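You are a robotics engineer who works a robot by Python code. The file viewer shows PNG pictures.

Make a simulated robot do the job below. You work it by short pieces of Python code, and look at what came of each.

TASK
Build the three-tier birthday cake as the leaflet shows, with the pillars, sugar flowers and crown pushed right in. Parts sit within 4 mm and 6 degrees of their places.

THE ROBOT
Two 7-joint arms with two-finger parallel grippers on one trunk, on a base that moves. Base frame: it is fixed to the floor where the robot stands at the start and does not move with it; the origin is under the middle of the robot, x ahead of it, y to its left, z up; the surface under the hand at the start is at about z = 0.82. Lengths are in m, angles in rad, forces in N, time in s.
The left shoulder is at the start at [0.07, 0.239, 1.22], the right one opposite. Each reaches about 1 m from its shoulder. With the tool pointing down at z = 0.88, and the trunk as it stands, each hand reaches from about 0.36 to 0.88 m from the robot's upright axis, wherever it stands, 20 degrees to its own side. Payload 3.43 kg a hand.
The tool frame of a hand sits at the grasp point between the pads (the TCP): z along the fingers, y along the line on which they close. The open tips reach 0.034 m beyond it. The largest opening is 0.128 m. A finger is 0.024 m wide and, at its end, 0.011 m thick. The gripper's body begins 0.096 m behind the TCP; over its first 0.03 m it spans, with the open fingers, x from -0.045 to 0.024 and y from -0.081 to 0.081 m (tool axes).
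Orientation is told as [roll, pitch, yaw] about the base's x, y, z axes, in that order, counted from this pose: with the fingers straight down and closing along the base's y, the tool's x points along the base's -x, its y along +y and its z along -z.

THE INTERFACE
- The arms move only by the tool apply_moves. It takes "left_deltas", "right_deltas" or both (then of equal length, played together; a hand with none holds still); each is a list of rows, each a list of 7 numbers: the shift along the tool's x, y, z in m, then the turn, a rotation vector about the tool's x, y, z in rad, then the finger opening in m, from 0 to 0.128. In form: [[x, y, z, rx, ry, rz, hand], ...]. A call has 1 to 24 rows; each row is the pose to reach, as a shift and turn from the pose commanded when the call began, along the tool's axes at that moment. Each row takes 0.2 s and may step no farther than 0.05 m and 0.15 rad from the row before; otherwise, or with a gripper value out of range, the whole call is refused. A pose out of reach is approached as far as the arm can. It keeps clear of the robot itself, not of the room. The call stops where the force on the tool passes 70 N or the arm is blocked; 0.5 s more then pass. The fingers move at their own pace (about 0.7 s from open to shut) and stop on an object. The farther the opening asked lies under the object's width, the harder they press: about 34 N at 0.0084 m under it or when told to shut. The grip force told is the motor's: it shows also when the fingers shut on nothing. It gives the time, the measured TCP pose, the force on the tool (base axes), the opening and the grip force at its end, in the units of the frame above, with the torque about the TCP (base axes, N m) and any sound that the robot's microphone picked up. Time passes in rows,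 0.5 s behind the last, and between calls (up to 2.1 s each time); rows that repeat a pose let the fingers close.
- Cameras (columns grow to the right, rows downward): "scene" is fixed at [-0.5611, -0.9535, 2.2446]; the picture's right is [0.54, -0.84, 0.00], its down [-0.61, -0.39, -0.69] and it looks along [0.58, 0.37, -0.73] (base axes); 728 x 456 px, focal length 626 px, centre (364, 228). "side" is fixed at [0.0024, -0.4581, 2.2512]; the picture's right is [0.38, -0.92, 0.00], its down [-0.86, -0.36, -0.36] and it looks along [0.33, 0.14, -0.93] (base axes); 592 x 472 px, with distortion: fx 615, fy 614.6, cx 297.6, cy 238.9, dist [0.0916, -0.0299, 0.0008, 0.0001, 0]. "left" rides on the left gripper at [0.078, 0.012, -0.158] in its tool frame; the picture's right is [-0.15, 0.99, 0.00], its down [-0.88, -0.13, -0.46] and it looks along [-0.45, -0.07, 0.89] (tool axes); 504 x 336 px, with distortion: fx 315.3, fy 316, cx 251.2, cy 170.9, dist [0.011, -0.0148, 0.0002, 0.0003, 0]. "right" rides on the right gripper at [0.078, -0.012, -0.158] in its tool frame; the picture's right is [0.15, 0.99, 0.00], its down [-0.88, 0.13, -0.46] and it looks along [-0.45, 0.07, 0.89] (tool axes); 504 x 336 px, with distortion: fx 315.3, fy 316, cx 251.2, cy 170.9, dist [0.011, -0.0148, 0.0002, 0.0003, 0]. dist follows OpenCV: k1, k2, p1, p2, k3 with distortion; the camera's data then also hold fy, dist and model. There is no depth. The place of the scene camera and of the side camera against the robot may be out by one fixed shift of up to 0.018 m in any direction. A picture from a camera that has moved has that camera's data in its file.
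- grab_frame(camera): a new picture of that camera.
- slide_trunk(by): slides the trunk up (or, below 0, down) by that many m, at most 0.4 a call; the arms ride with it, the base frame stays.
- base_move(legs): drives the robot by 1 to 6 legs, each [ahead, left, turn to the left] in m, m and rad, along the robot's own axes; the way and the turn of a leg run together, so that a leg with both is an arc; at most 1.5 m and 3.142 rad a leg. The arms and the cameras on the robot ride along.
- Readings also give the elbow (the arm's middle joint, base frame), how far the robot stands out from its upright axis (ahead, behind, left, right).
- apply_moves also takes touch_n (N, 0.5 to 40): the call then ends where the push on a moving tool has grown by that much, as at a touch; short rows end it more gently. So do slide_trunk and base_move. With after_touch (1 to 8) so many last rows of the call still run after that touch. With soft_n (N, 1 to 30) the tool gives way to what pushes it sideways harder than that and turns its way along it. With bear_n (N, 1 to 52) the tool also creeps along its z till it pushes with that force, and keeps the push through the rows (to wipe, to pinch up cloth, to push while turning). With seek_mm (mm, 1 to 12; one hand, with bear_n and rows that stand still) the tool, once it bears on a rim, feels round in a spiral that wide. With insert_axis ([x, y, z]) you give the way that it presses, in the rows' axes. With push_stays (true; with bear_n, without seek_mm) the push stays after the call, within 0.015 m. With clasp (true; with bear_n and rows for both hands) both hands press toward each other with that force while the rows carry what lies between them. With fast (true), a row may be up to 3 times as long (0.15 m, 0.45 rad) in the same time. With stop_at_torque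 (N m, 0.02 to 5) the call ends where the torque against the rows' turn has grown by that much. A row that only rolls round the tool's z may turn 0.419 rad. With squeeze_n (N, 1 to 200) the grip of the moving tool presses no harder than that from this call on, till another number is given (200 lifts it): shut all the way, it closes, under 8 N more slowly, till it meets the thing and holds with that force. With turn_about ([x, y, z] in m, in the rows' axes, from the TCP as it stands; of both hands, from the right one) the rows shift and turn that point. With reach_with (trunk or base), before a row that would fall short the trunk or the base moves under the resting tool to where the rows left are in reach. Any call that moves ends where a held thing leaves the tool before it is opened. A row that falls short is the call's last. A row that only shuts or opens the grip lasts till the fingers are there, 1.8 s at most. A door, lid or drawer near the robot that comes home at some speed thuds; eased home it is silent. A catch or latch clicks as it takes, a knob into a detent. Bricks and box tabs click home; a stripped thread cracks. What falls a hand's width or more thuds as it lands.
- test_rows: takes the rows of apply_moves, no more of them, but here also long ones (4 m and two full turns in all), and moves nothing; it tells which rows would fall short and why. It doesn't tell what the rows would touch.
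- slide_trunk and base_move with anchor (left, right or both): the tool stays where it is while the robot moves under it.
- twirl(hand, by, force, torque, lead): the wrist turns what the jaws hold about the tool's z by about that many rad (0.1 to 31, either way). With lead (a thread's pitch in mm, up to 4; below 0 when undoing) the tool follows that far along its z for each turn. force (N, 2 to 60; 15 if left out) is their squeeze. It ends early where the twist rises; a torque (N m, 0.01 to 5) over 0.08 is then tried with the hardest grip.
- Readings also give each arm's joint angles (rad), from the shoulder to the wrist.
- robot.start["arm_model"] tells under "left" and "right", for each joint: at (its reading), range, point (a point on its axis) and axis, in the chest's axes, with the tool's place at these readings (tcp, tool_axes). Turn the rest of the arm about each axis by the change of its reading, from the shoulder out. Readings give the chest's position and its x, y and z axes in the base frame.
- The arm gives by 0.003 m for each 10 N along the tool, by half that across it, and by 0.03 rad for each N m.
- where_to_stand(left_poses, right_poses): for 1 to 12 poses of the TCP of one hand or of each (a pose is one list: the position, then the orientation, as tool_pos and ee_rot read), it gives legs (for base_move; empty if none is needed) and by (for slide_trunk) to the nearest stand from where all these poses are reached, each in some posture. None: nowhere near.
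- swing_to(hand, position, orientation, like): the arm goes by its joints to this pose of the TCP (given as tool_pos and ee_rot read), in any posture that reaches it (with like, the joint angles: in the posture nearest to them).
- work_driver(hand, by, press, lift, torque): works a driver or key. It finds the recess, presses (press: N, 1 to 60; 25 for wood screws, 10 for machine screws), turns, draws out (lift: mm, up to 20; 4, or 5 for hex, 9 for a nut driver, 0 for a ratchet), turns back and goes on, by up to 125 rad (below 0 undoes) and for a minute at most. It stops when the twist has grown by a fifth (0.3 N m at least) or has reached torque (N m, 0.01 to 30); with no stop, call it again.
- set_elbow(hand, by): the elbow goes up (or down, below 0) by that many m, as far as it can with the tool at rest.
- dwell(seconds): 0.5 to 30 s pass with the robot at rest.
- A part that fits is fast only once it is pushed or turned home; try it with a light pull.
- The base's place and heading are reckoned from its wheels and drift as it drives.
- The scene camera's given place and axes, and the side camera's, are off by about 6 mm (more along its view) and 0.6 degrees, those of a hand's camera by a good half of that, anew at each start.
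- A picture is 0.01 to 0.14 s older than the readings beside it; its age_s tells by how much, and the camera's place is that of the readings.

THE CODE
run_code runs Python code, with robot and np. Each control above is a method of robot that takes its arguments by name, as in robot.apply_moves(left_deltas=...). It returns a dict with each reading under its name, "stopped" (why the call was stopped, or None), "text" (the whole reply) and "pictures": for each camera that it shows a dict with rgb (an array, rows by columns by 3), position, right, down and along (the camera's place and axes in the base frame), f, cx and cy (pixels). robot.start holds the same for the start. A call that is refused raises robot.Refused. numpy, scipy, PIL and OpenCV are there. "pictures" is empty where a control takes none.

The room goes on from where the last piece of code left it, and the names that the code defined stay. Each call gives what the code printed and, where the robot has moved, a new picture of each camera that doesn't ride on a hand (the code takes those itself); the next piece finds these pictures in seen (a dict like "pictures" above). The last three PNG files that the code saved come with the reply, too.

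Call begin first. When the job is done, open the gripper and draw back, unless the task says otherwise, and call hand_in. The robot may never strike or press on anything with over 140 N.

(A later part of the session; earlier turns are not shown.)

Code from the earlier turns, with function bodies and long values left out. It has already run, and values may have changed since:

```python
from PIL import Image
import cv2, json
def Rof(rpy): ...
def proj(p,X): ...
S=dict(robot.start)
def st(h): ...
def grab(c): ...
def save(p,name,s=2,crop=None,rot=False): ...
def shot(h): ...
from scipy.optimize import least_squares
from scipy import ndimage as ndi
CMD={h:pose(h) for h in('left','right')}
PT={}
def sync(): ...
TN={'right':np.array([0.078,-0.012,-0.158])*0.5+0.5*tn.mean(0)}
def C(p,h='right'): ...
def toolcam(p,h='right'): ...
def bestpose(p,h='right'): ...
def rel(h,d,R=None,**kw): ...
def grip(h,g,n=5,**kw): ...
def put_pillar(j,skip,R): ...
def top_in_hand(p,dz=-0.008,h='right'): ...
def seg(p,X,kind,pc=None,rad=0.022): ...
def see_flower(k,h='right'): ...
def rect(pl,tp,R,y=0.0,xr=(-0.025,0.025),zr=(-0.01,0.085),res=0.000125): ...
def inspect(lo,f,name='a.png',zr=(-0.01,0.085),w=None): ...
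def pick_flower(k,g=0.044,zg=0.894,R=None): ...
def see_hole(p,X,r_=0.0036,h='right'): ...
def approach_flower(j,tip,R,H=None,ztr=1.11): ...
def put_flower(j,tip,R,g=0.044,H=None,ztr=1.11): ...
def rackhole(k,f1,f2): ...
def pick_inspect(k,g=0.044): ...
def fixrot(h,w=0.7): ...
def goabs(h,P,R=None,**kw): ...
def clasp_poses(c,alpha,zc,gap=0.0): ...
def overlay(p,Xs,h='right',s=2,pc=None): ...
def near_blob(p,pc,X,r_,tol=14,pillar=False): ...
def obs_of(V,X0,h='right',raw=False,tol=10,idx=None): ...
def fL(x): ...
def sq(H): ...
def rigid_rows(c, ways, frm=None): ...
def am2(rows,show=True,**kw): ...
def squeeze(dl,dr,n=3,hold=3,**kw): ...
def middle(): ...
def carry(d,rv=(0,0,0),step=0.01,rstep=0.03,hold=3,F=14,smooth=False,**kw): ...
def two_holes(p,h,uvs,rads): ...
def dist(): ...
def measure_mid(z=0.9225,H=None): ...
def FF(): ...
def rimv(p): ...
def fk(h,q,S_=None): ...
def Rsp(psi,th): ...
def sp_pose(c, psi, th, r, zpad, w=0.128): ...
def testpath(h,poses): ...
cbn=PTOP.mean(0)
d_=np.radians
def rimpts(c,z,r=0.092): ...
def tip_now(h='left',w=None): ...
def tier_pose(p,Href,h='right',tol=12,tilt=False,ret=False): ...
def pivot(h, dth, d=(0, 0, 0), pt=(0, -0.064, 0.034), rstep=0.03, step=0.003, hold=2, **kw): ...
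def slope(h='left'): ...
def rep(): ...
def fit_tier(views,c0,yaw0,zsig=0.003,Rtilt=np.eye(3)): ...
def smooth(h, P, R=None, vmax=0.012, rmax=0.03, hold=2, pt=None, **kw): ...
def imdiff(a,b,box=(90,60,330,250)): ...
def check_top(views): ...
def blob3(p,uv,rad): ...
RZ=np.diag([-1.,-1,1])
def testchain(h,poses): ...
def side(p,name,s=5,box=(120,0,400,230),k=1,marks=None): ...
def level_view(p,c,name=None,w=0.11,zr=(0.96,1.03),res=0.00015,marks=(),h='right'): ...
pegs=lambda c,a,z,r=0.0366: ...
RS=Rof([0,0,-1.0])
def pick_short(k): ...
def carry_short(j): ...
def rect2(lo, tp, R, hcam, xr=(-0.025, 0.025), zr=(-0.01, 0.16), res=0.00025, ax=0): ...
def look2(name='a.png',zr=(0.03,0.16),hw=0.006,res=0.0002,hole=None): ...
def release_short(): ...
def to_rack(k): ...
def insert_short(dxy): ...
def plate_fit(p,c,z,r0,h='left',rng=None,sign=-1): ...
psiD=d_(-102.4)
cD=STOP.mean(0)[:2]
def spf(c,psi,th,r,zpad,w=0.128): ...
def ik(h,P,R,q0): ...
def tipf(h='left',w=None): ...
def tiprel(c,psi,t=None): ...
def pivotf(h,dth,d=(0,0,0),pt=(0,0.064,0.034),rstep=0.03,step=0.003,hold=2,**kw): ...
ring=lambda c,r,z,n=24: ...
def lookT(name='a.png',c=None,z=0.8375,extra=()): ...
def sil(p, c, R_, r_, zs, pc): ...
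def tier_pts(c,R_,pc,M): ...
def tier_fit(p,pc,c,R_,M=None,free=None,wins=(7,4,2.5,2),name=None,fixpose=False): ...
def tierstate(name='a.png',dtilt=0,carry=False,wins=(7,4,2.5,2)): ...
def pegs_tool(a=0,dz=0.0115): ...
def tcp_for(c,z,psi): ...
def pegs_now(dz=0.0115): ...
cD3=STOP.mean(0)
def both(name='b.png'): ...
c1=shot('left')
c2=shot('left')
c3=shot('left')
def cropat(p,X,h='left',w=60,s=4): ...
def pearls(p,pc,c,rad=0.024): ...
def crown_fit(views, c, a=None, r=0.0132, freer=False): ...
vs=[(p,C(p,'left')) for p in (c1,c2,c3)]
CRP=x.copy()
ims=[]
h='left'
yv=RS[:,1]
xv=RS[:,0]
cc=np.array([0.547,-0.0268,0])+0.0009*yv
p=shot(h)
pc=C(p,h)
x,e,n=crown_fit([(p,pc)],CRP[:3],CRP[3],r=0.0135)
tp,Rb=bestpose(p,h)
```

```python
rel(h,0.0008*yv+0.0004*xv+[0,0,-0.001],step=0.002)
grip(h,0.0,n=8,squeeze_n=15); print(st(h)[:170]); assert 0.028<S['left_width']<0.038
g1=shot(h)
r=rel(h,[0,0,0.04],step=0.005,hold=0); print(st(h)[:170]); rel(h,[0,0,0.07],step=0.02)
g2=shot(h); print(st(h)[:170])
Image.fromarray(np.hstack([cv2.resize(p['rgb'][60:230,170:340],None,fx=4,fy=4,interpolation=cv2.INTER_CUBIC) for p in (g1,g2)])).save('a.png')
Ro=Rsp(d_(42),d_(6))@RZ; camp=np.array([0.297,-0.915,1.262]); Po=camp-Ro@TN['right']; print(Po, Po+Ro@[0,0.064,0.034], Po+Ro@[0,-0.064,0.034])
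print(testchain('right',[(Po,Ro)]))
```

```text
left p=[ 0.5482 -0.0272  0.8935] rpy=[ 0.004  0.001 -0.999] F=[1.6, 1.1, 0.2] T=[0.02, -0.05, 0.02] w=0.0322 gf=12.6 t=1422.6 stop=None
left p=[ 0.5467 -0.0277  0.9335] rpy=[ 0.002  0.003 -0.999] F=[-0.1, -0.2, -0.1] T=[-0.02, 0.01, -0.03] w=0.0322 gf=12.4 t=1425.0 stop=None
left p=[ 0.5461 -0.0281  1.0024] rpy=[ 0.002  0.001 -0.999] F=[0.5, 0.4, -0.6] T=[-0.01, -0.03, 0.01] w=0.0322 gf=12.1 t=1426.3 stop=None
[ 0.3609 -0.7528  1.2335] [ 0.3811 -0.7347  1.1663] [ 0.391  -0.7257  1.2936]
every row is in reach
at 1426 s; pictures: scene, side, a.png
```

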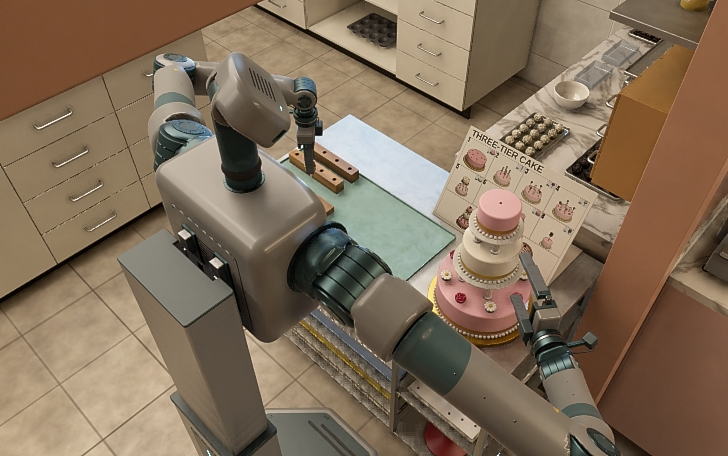

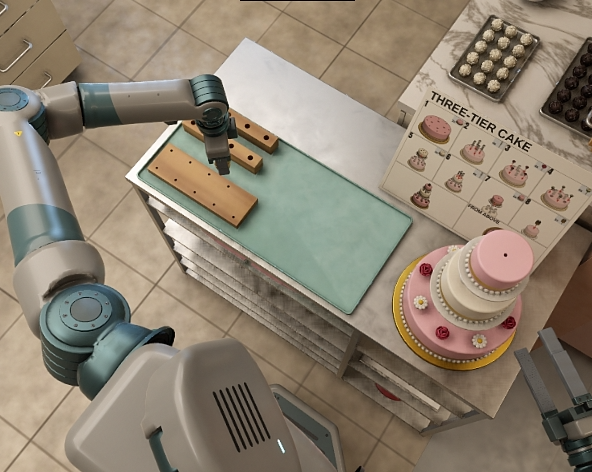

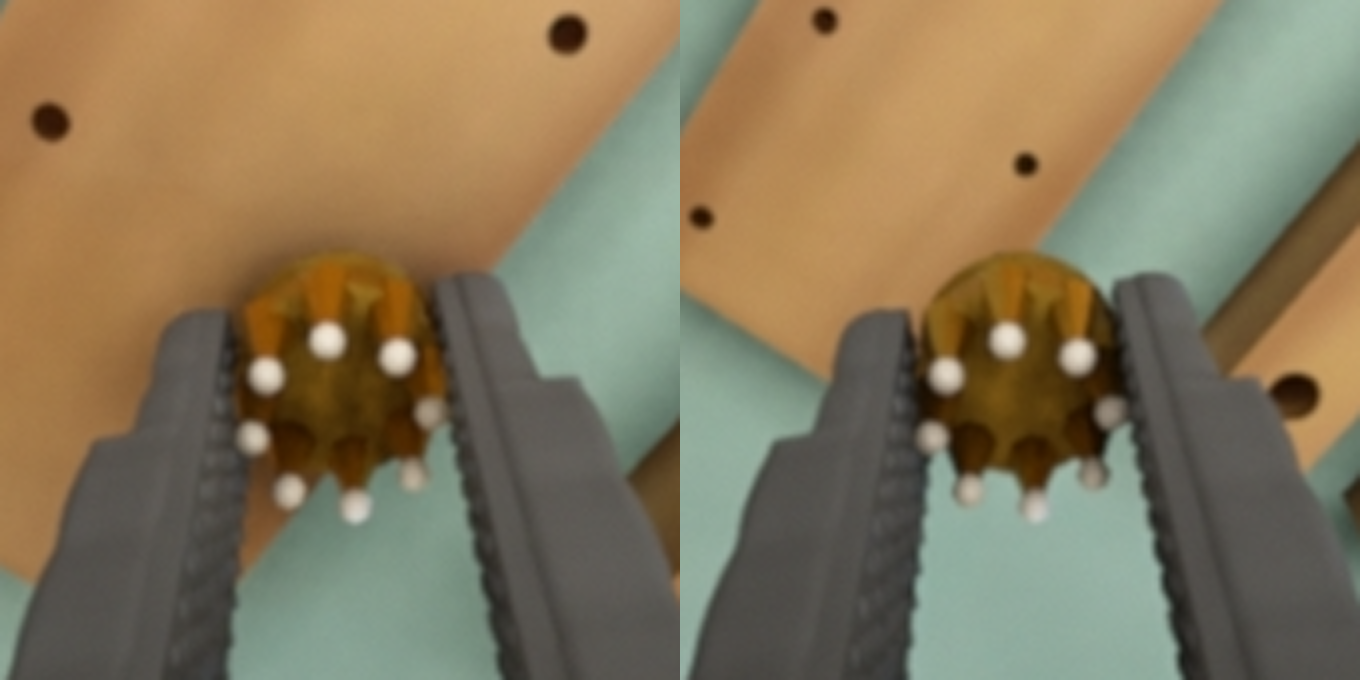

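```python
Ro=Rsp(d_(41),d_(6))@RZ; camp=np.array([0.287,-0.925,1.258]); Po=camp-Ro@TN['right']
goabs('right',Po,Ro,step=0.02)
goabs(h,np.array([0.54,-0.10,1.16]),step=0.03)
goabs(h,np.array([0.52,-0.40,1.33]),step=0.035)
HTOP=np.r_[0.4785,-0.6452,1.2068]
goabs(h,np.r_[HTOP[:2]+0.035*(-xv[:2]),1.33],RS,step=0.025)
p=shot(h); Y,dia=see_hole(p,HTOP,0.0033,h); print('hole',Y,dia)
save(p,'c.png',2)
goabs(h,np.r_[HTOP[:2],1.30],RS,step=0.015)
pl,pr=look2(zr=(0.0,0.11),hw=0.003,res=0.000125)
Image.fromarray(overlay(pr,[HTOP],'right',2)).rotate(-90,expand=True).save('b.png')
```

```text
hole [ 0.4768 -0.6461  1.2068] 0.00629419607809291
at 1441 s; pictures: scene, side, c.png, a.png, b.png
```

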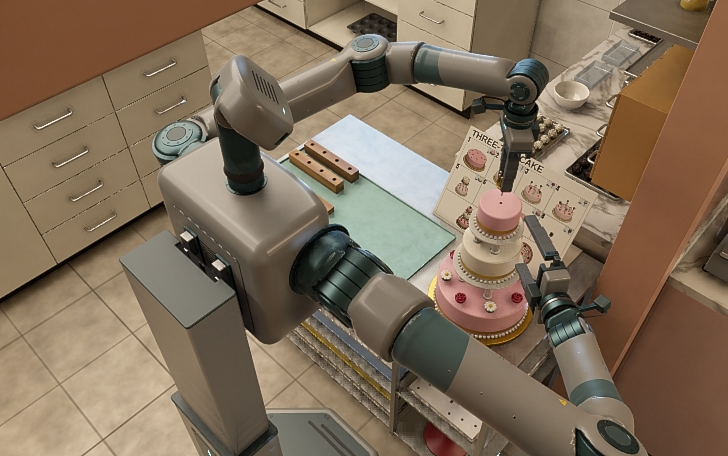

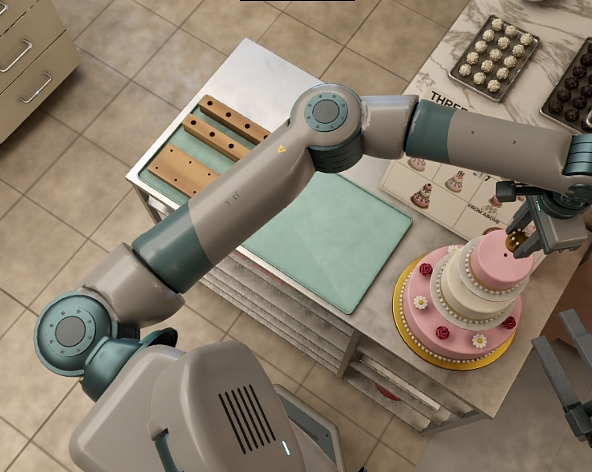

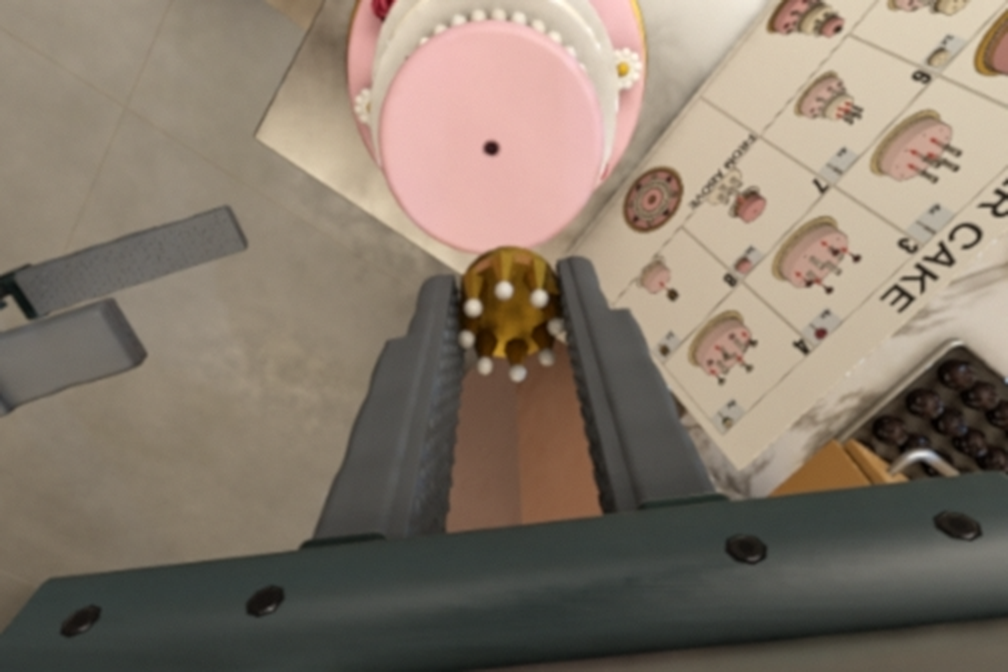

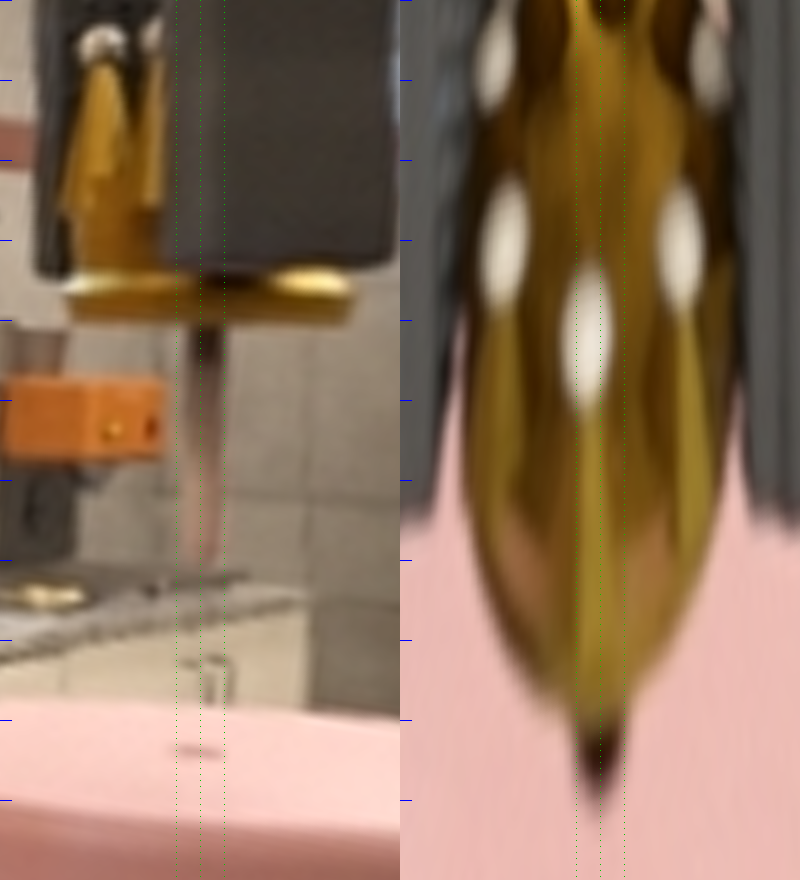

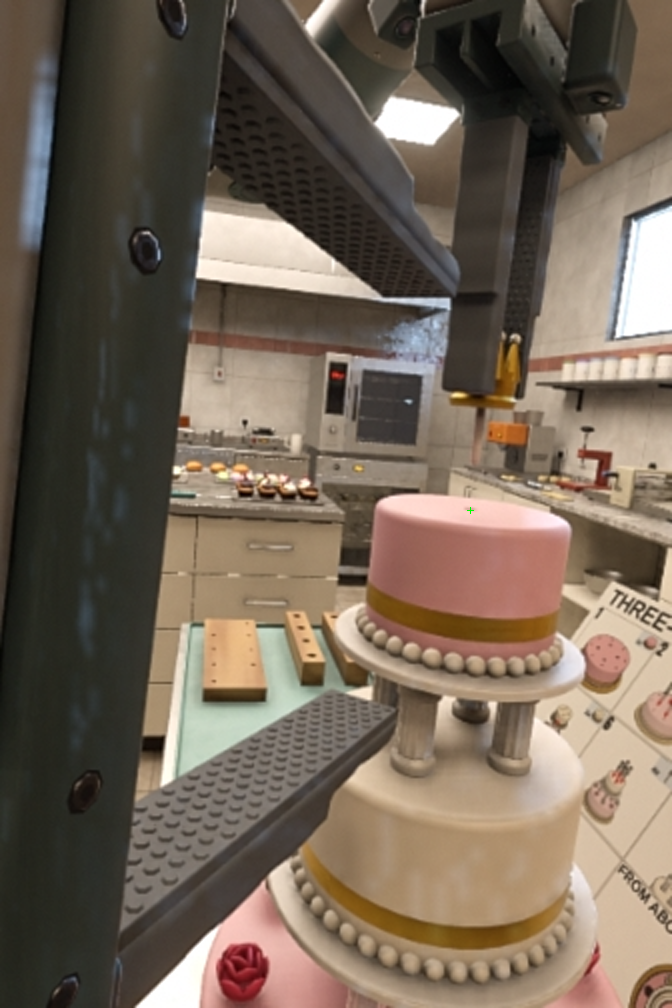

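```python
r=rel(h,-0.0007*xv-0.0005*yv+[0,0,-0.014],step=0.002,touch_n=3); print(st(h)[:170])
pl,pr=look2(zr=(0.02,0.10),hw=0.003,res=0.0001)
```

```text
left p=[ 0.4779 -0.646   1.2884] rpy=[-0.001  0.005 -1.007] F=[0.6, -1.1, -0.3] T=[0.01, -0.02, -0.01] w=0.0322 gf=12.9 t=1443.1 stop=None
at 1443 s; pictures: scene, side, a.png
```

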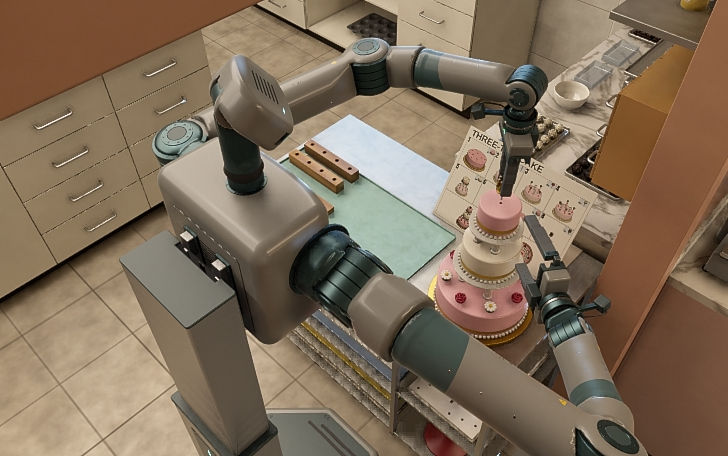

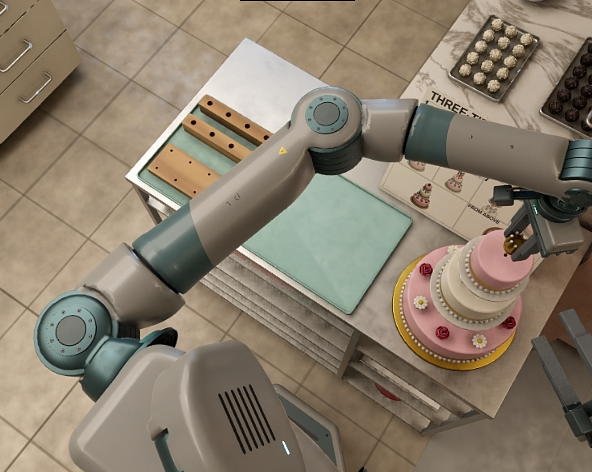

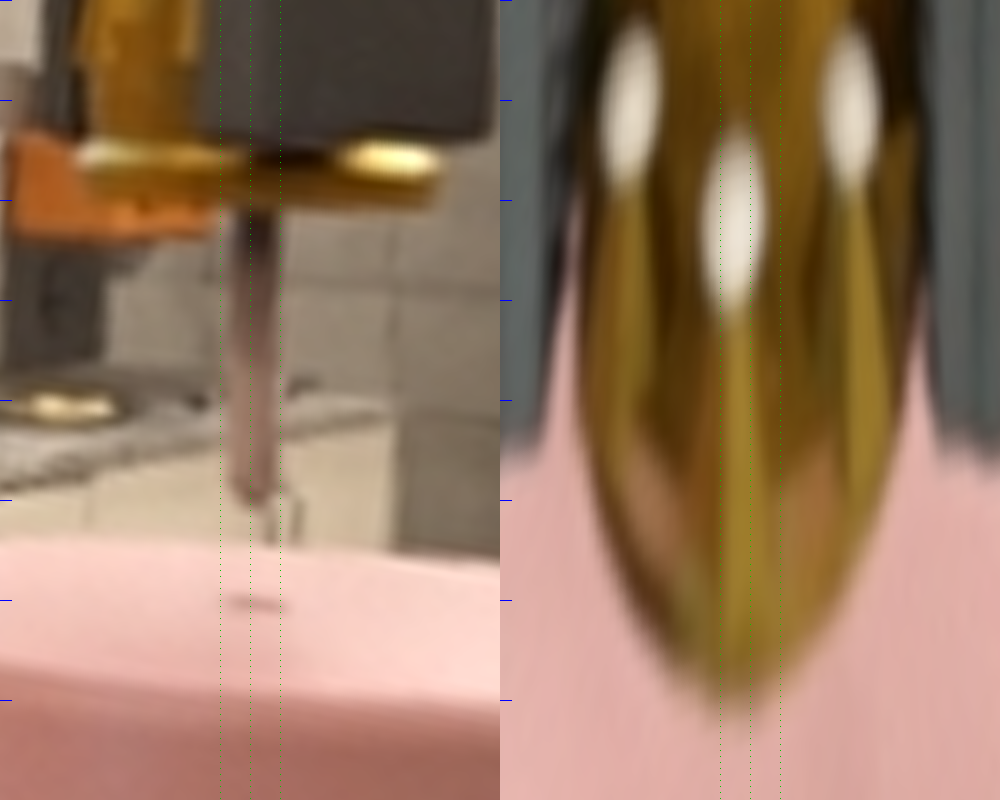

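```python
r=rel(h,0.0003*xv+[0,0,-0.019],step=0.0015,touch_n=2.8); print(st(h)[:170])
pl,pr=look2(zr=(0.02,0.10),hw=0.003,res=0.0001)
```

```text
left p=[ 0.4775 -0.6468  1.2672] rpy=[-0.001  0.005 -1.007] F=[0.5, 0.2, 0.9] T=[0.02, -0.01, 0.02] w=0.0322 gf=12.7 t=1446.3 stop=None
at 1446 s; pictures: scene, side, a.png
```

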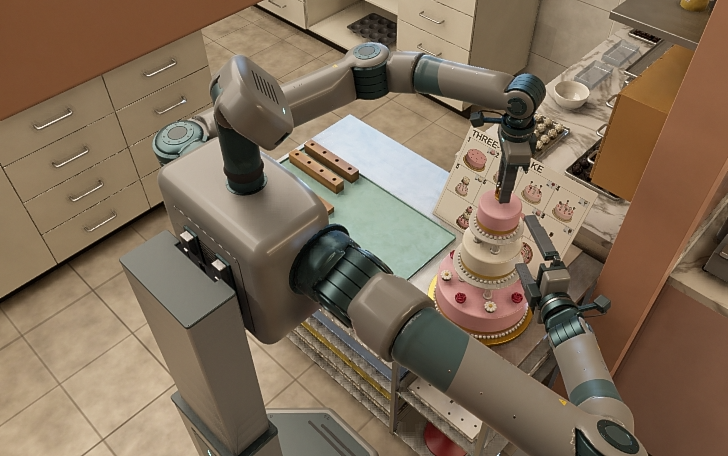

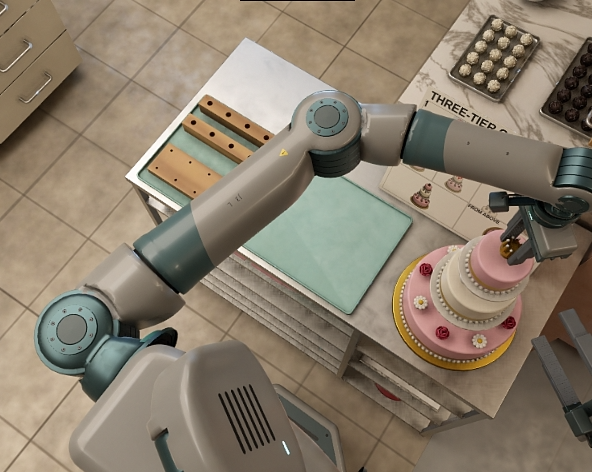

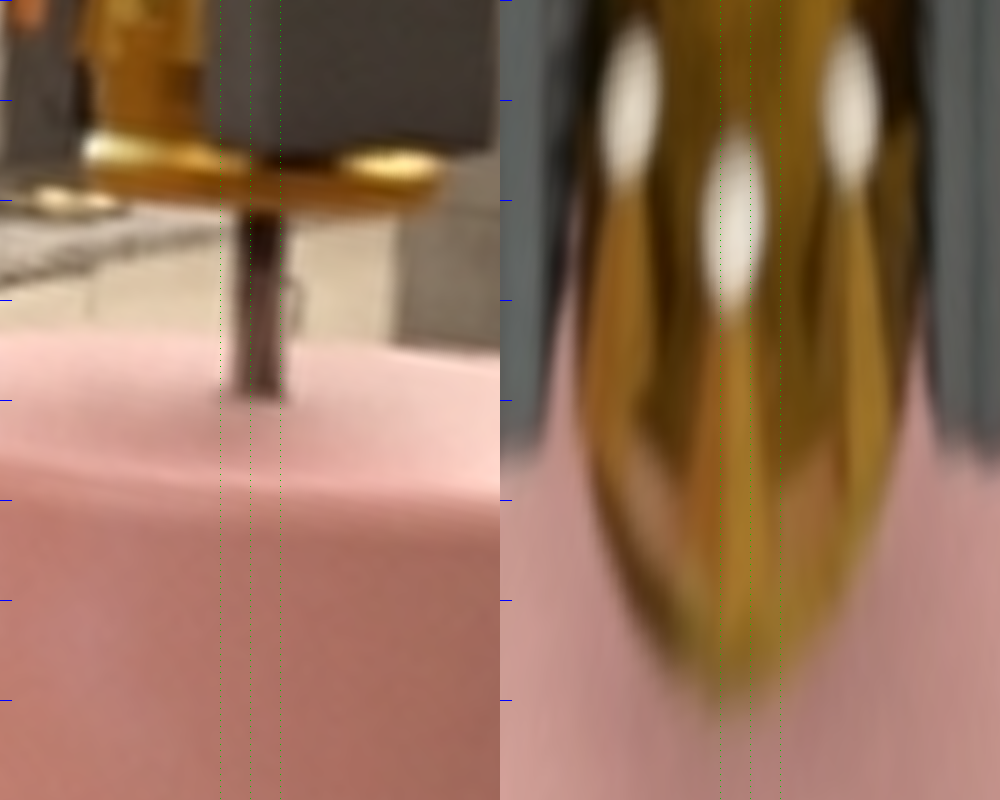

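```python
r=rel(h,[0,0,-0.013],step=0.002,touch_n=3.5); print(st(h)[:170])
if not r['stopped']:
    r=rel(h,[0,0,-0.011],step=0.001,touch_n=4.5); print(st(h)[:170])
print(robot.dwell(seconds=0.6)['left_ft_force'])
pl,pr=look2(zr=(0.0,0.08),hw=0.003,res=0.0001)
```

```text
left p=[ 0.4784 -0.6457  1.255 ] rpy=[-0.001  0.005 -1.007] F=[0.4, -0.1, 0.2] T=[-0.02, -0.02, -0.01] w=0.0322 gf=12.2 t=1448.3 stop=None
  >> heard: snap | stopped in row 11 (left hand): the force on the tool changed by as much as was asked; the commanded pose now lies on the row's line, as far along as the tool got
left p=[ 0.4781 -0.6467  1.2476] rpy=[-0.001  0.007 -1.007] F=[1.5, -0.2, 0.4] T=[0.0, 0.03, -0.01] w=0.0322 gf=12.5 t=1451.0 stop=stopped in row 11 (left hand): the forc
[-0.1, -0.1, 0.0]
at 1452 s; pictures: scene, side, a.png
```

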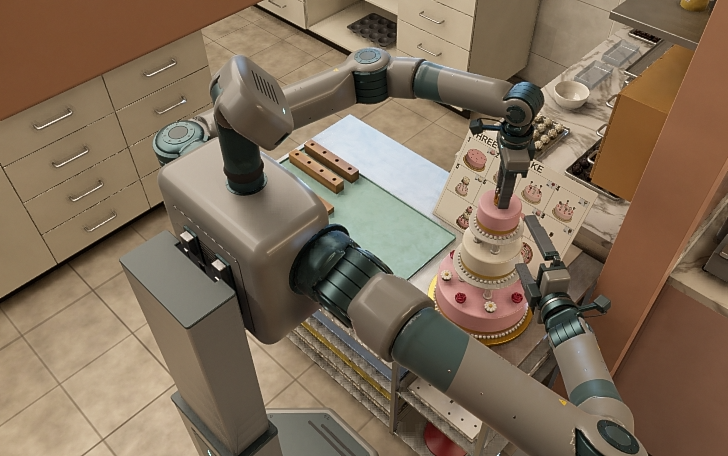

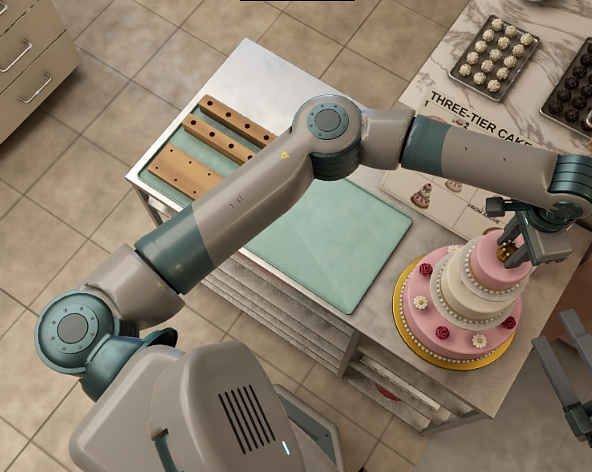

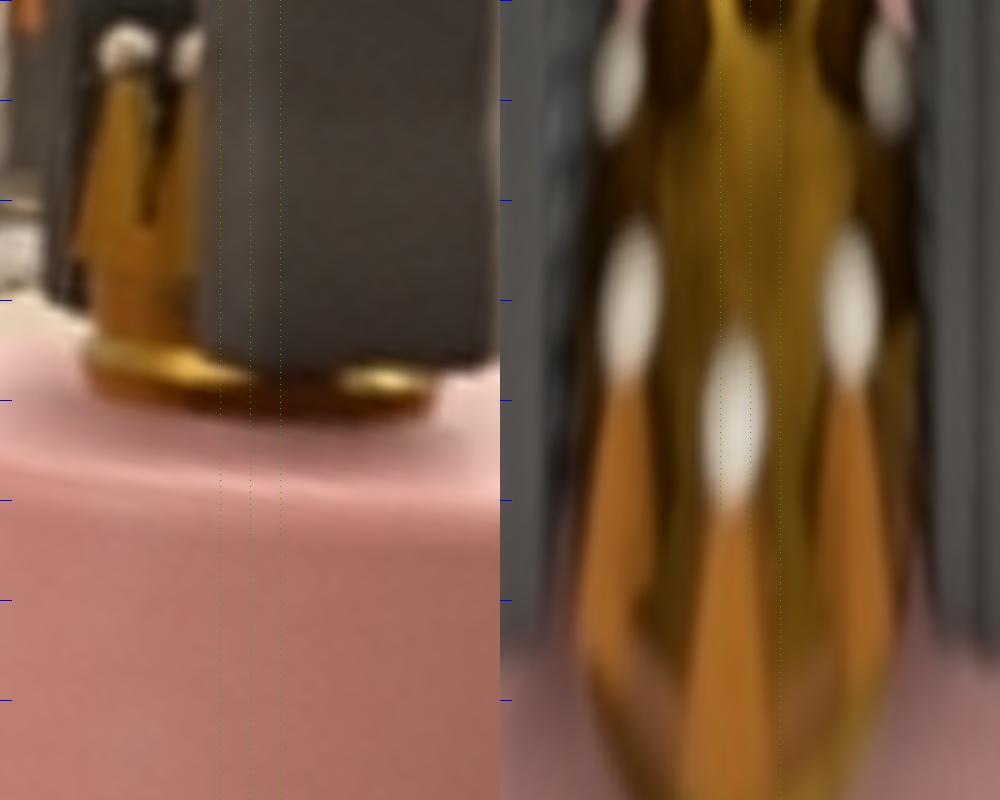

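```python
grip(h,0.06,n=5); print(st(h)[:170])
rel(h,[0,0,0.06],step=0.01,hold=1); goabs(h,np.r_[HTOP[:2]-0.045*xv[:2],1.36],g=0.128,step=0.02)
t1=shot(h); pr=shot('right')
x,e,n=crown_fit([(t1,C(t1,h))],np.r_[HTOP[:2],1.242],None,r=0.0135); print('crown',x,e,n)
save(t1,'a.png',2.5)
Image.fromarray(level_view(pr,cD3,None,w=0.13,zr=(0.98,1.27),res=0.0003,h='right')).save('b.png')
ps=grab('scene'); pd=grab('side')
Image.fromarray(np.hstack([cv2.resize(ps['rgb'][160:360,410:570],None,fx=4,fy=4,interpolation=cv2.INTER_CUBIC),cv2.resize(pd['rgb'][190:390,380:560],None,fx=4,fy=4,interpolation=cv2.INTER_CUBIC)])).save('c.png')
```

```text
left p=[ 0.4781 -0.6468  1.2475] rpy=[-0.001  0.007 -1.007] F=[0.5, -0.3, -0.7] T=[-0.02, -0.02, 0.01] w=0.0598 gf=0.1 t=1453.0 stop=None
crown [ 0.4775 -0.6462  1.2404  0.5762  0.0135] 0.08903373970815293 [8]
at 1456 s; pictures: scene, side, a.png, b.png, c.png
```

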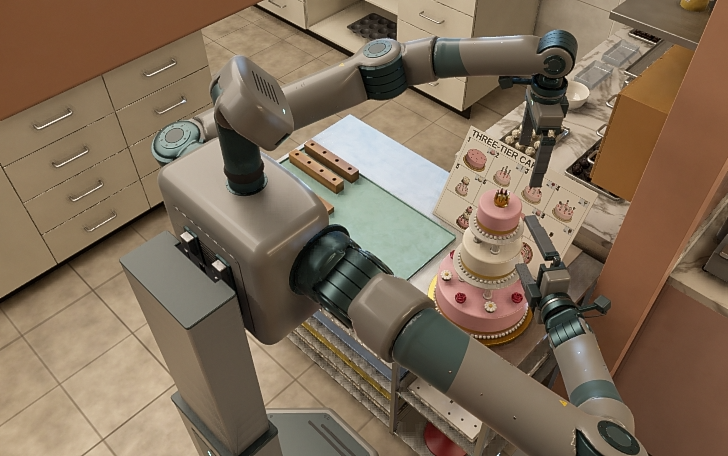

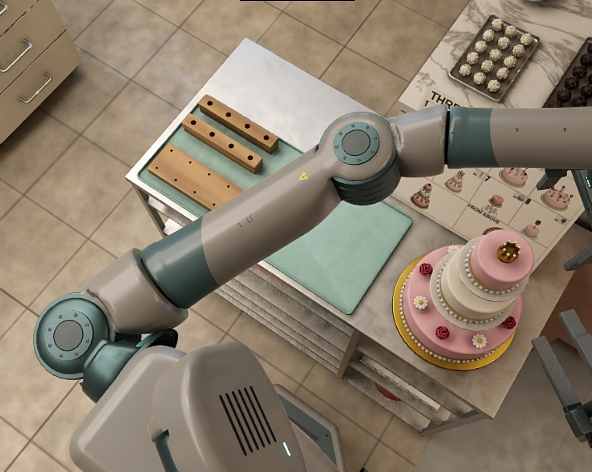

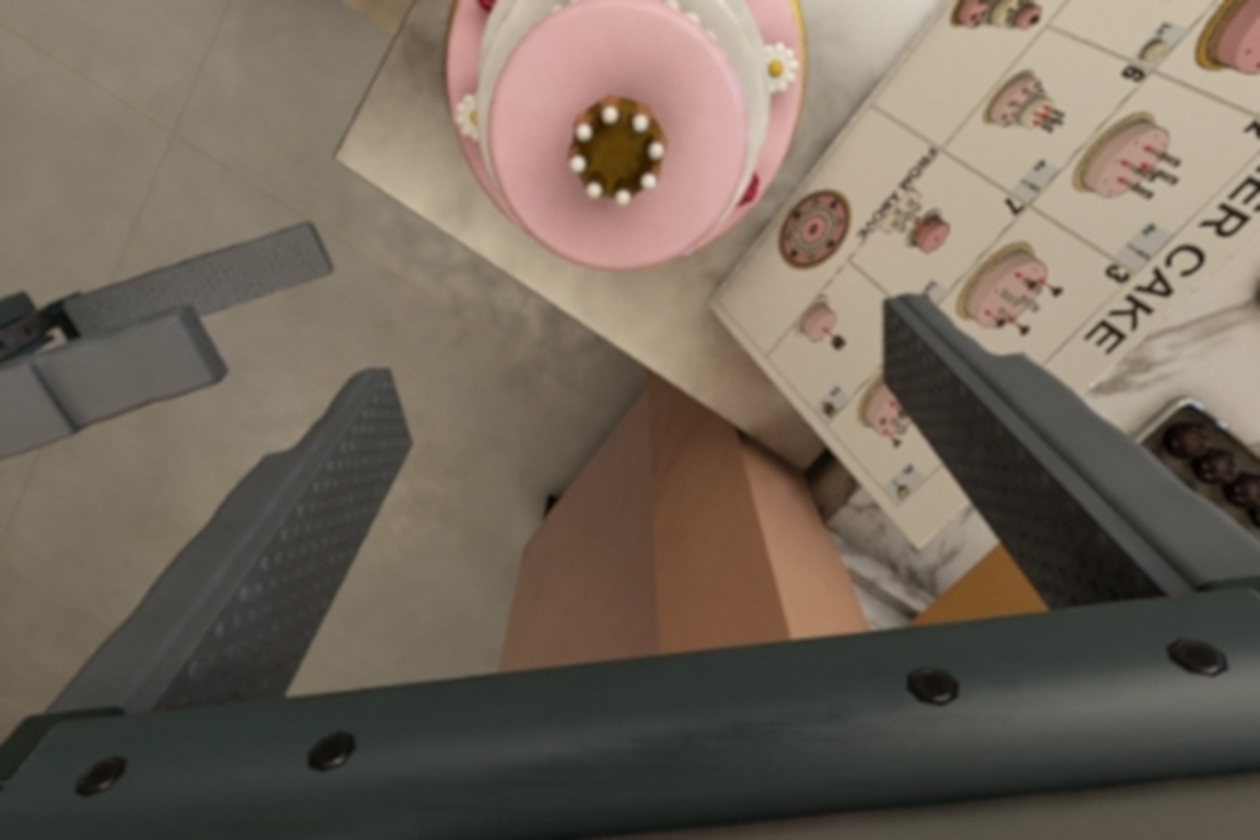

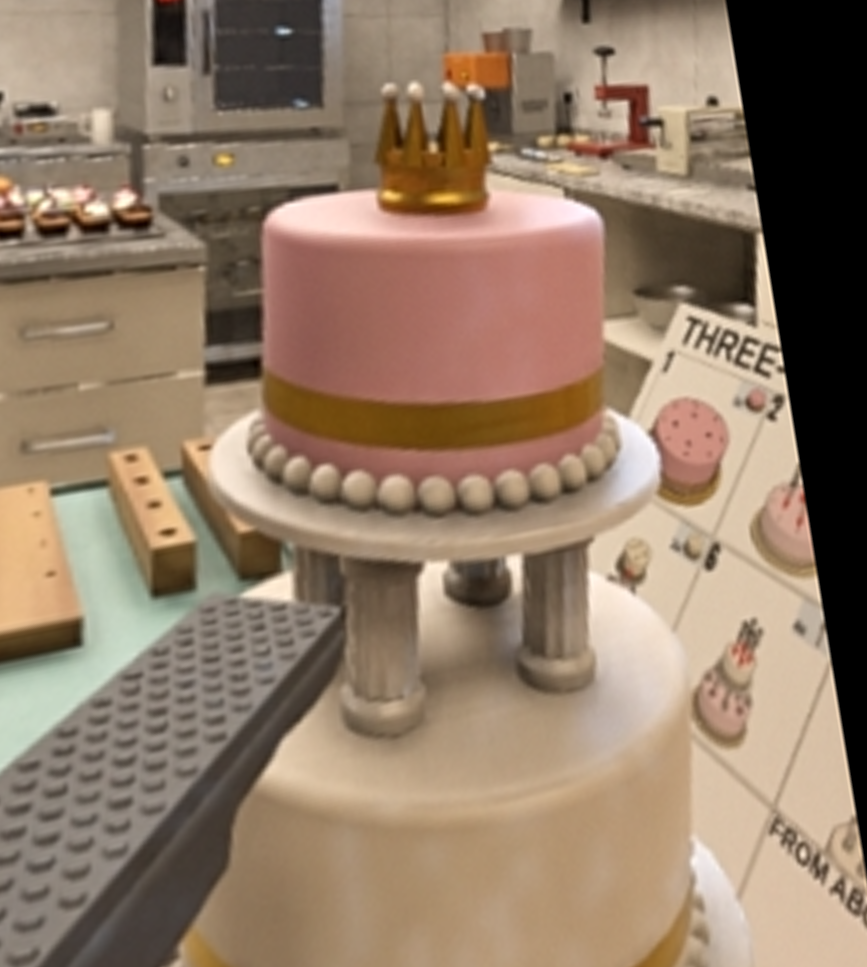

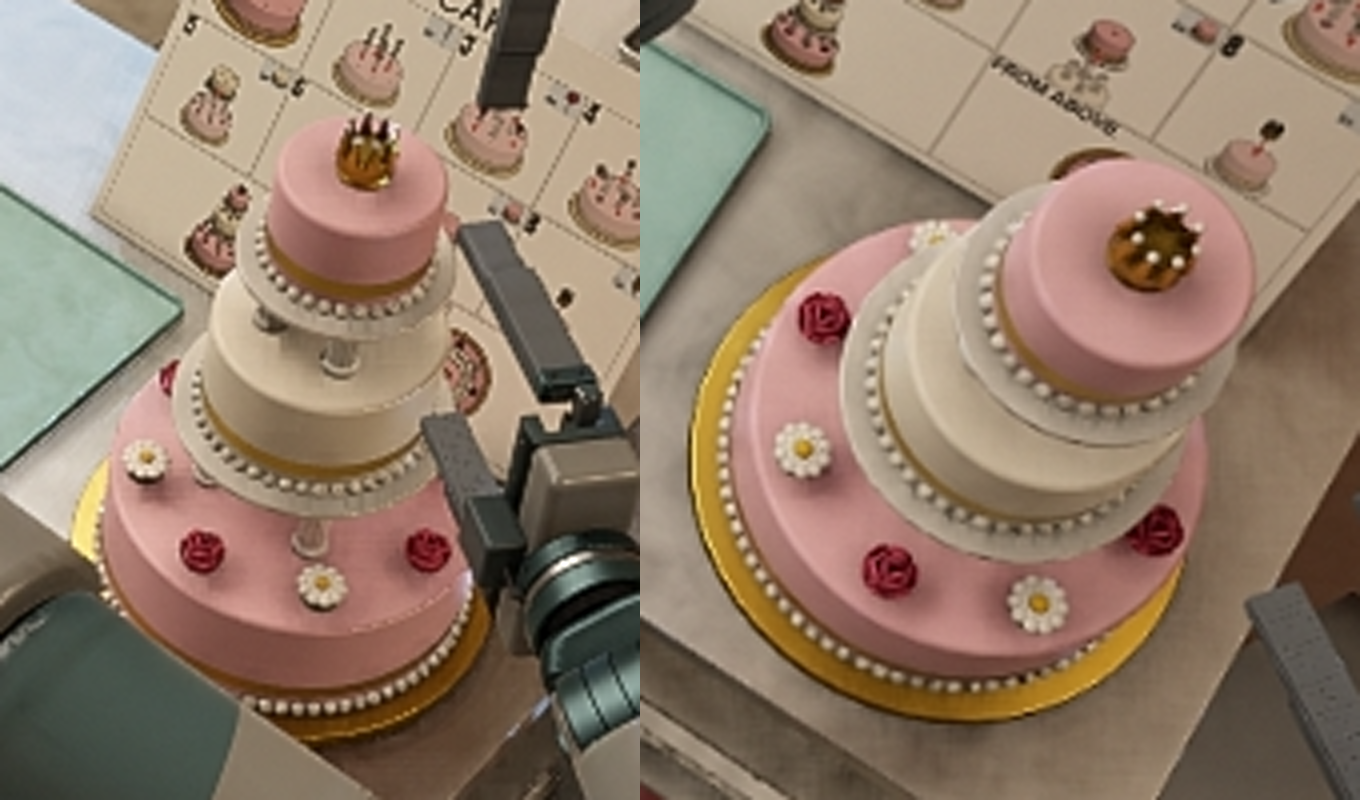

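```python
goabs('left',np.array([0.50,-0.45,1.36]),step=0.03)
goabs('left',np.array([0.52,-0.28,1.20]),Rof([0,0,-0.4]),step=0.03)
goabs('left',np.array([0.52,-0.26,1.10]),Rsp(d_(-112),d_(45))@RZ,step=0.03)
goabs('left',np.array([0.50,-0.30,1.02]),Rsp(d_(-112),d_(2))@RZ,step=0.03)
Pb=CMD['right'][0]-0.09*CMD['right'][1][:,2]+[0,0,-0.03]; goabs('right',Pb,step=0.02)
Rb2=Rsp(d_(41),d_(3))@RZ; goabs('right',np.r_[Pb[:2],1.01],Rb2,step=0.02)
fl=shot('left'); fr=shot('right')
a=level_view(fl,cD3,None,w=0.16,zr=(0.86,1.27),res=0.0004,h='left'); b=level_view(fr,cD3,None,w=0.16,zr=(0.86,1.27),res=0.0004,h='right')
Image.fromarray(np.hstack([a,b])).save('a.png')
for p,hh in((fl,'left'),(fr,'right')):
    c_,R_,M_,e_=tier_fit(p,C(p,hh),np.r_[cD,1.132],np.eye(3),wins=(3,2.5,2)); print(hh,'top tier',c_,'tilt deg',np.degrees(np.arccos(R_[2,2])).round(2),e_)
print(cbn, st('left')[:140], st('right')[:140],sep='\n')
```

```text
left top tier [ 0.477  -0.6362  1.1307] tilt deg 0.97 0.12815355686582577
right top tier [ 0.4772 -0.6485  1.1317] tilt deg 0.49 0.11128948865314883
[ 0.4778 -0.645   0.9928]
left p=[ 0.4993 -0.299   1.0212] rpy=[-1.54  -0.003 -0.386] F=[0.2, 0.2, -0.1] T=[0.01, 0.01, -0.02] w=0.128 gf=0.0 t=1473.7 stop=None
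right p=[ 0.2862 -0.824   1.0102] rpy=[-1.515  0.004  2.288] F=[-0.1, 0.2, -1.2] T=[0.05, 0.01, -0.05] w=0.128 gf=0.0 t=1473.7 stop=None
at 1474 s; pictures: scene, side, a.png
```

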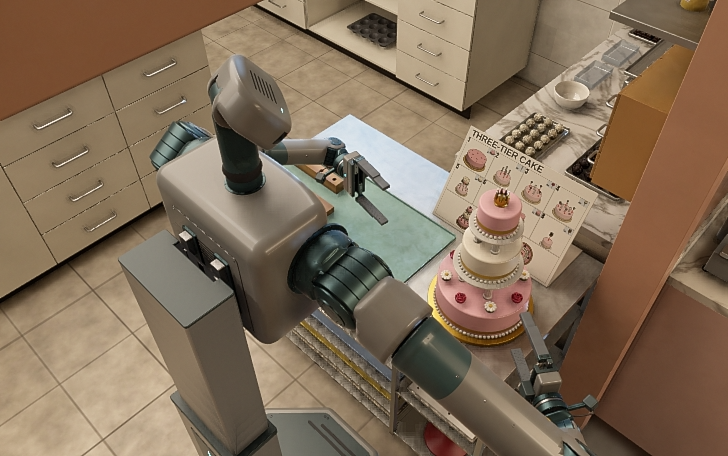

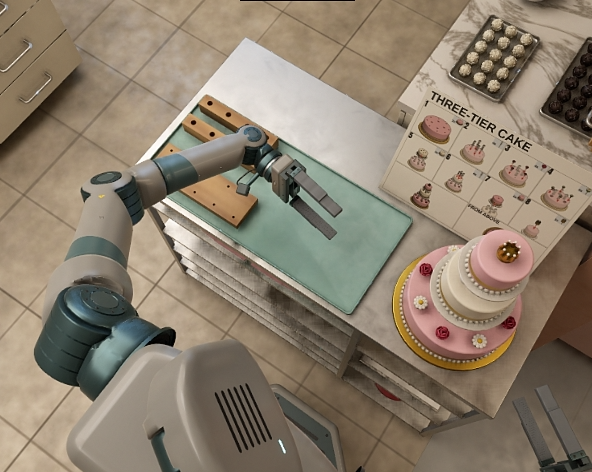

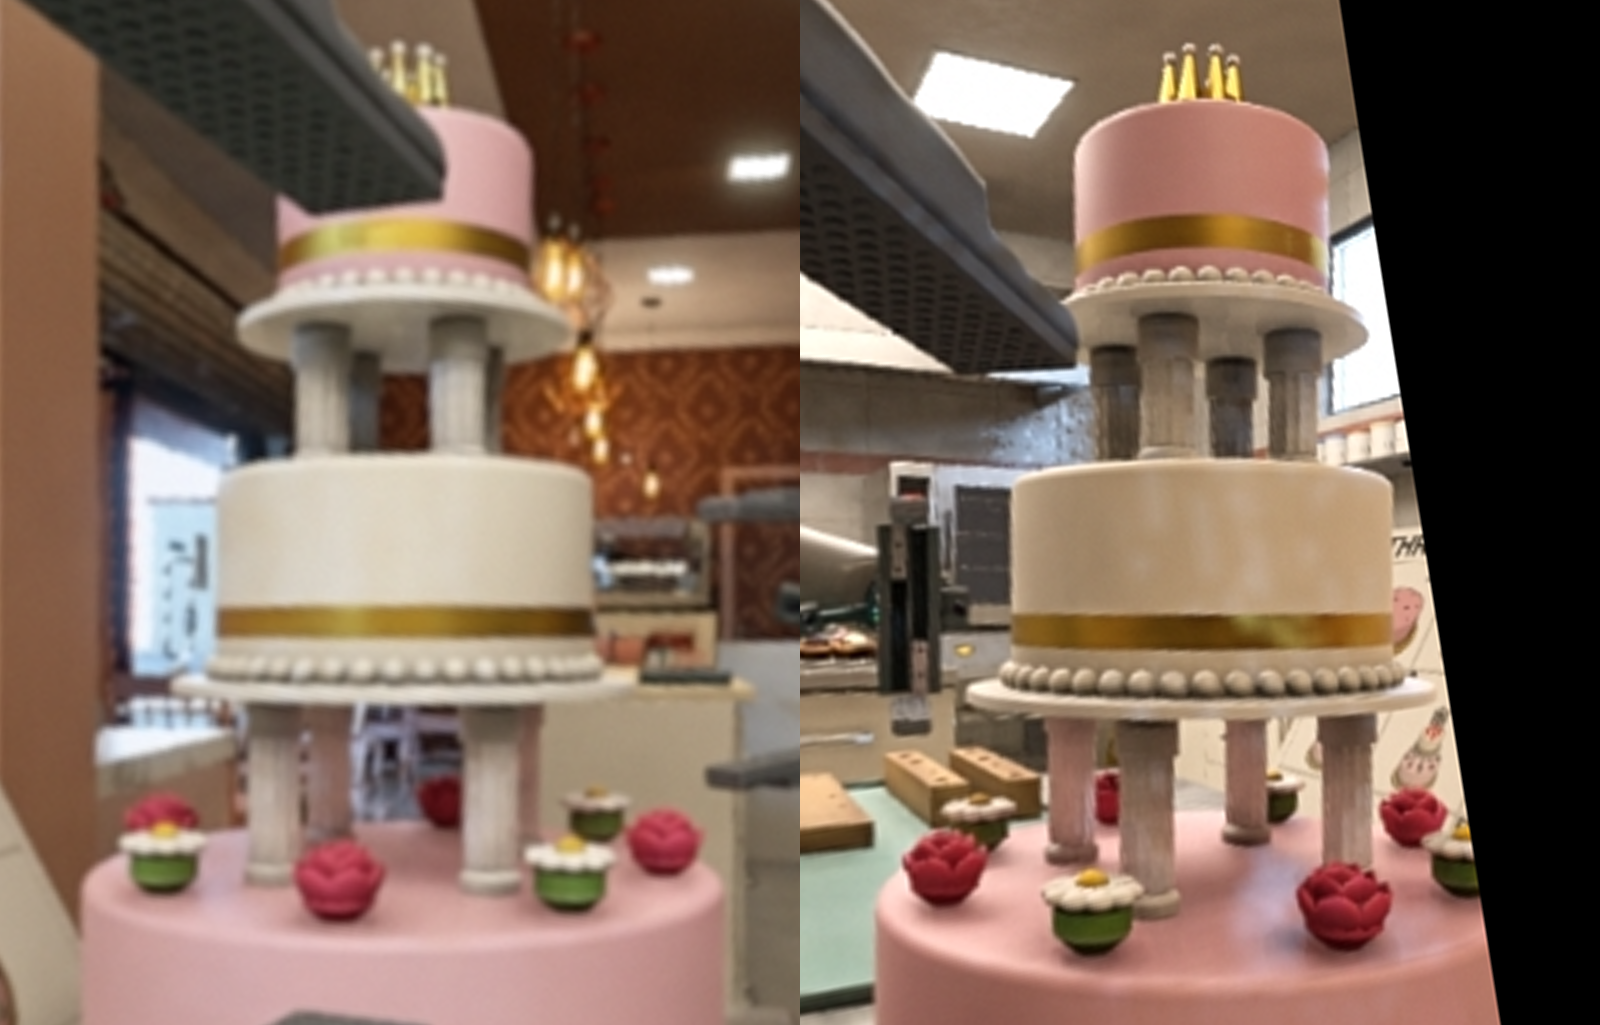

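```python
goabs('right',CMD['right'][0]-0.06*CMD['right'][1][:,2]+[0,0,0.05],step=0.02)
goabs('left',CMD['left'][0]+[0,0,0.06],step=0.02)
s1=grab('side'); r=robot.dwell(seconds=5); s2=grab('side')
print([l for l in r['text'].split('\n') if 'heard' in l or 'force' in l or 'width' in l])
d=np.abs(cv2.GaussianBlur(s1['rgb'].astype(np.float32),(0,0),1.5)-cv2.GaussianBlur(s2['rgb'].astype(np.float32),(0,0),1.5))[220:380,385:545]; print('max change on cake',d.max())
save(shot('right'),'a.png',2)
```

```text
['left_ft_force: [0.1, 0.0, -0.6]', 'left_mean force: [-0.09, 0.06, -0.11]', 'left_width: 0.128', 'left_finger_force: 0.1', 'right_ft_force: [-0.5, -0.2, -0.9]', 'right_mean force: [-0.07, 0.03, 0.07]', 'right_width: 0.128', 'right_finger_force: 0.2']
max change on cake 2.2008896
at 1482 s; pictures: scene, side, a.png
```

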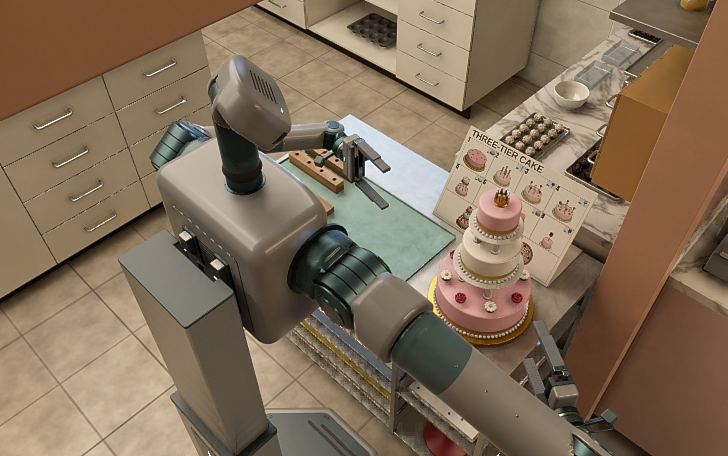

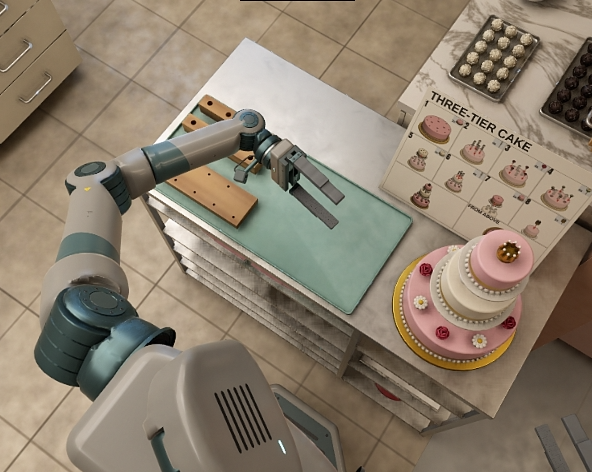

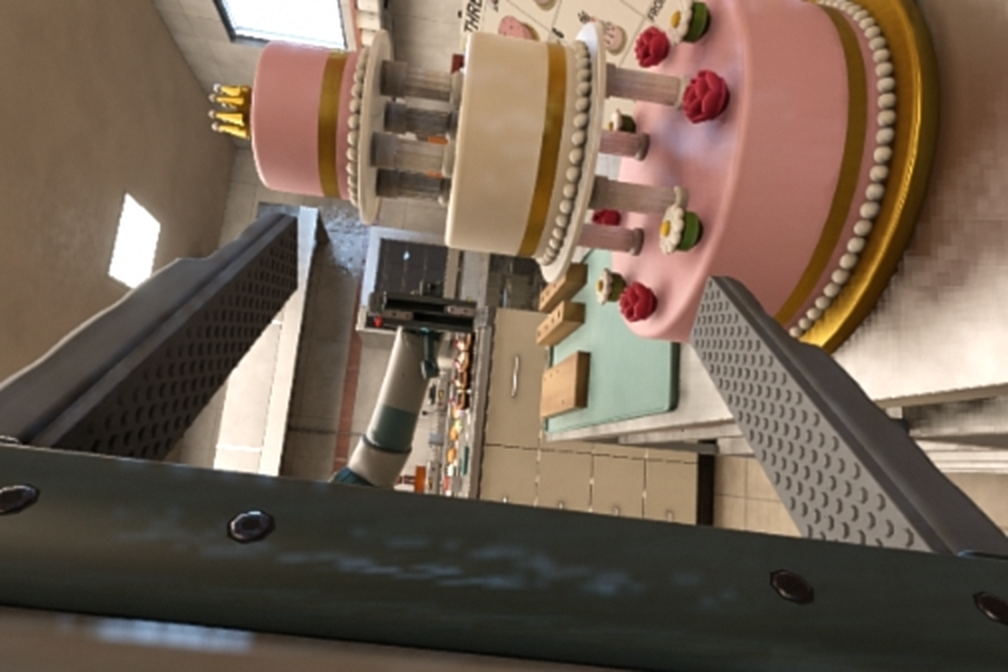

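Request:
hand_in()

```text
Handed in.
```

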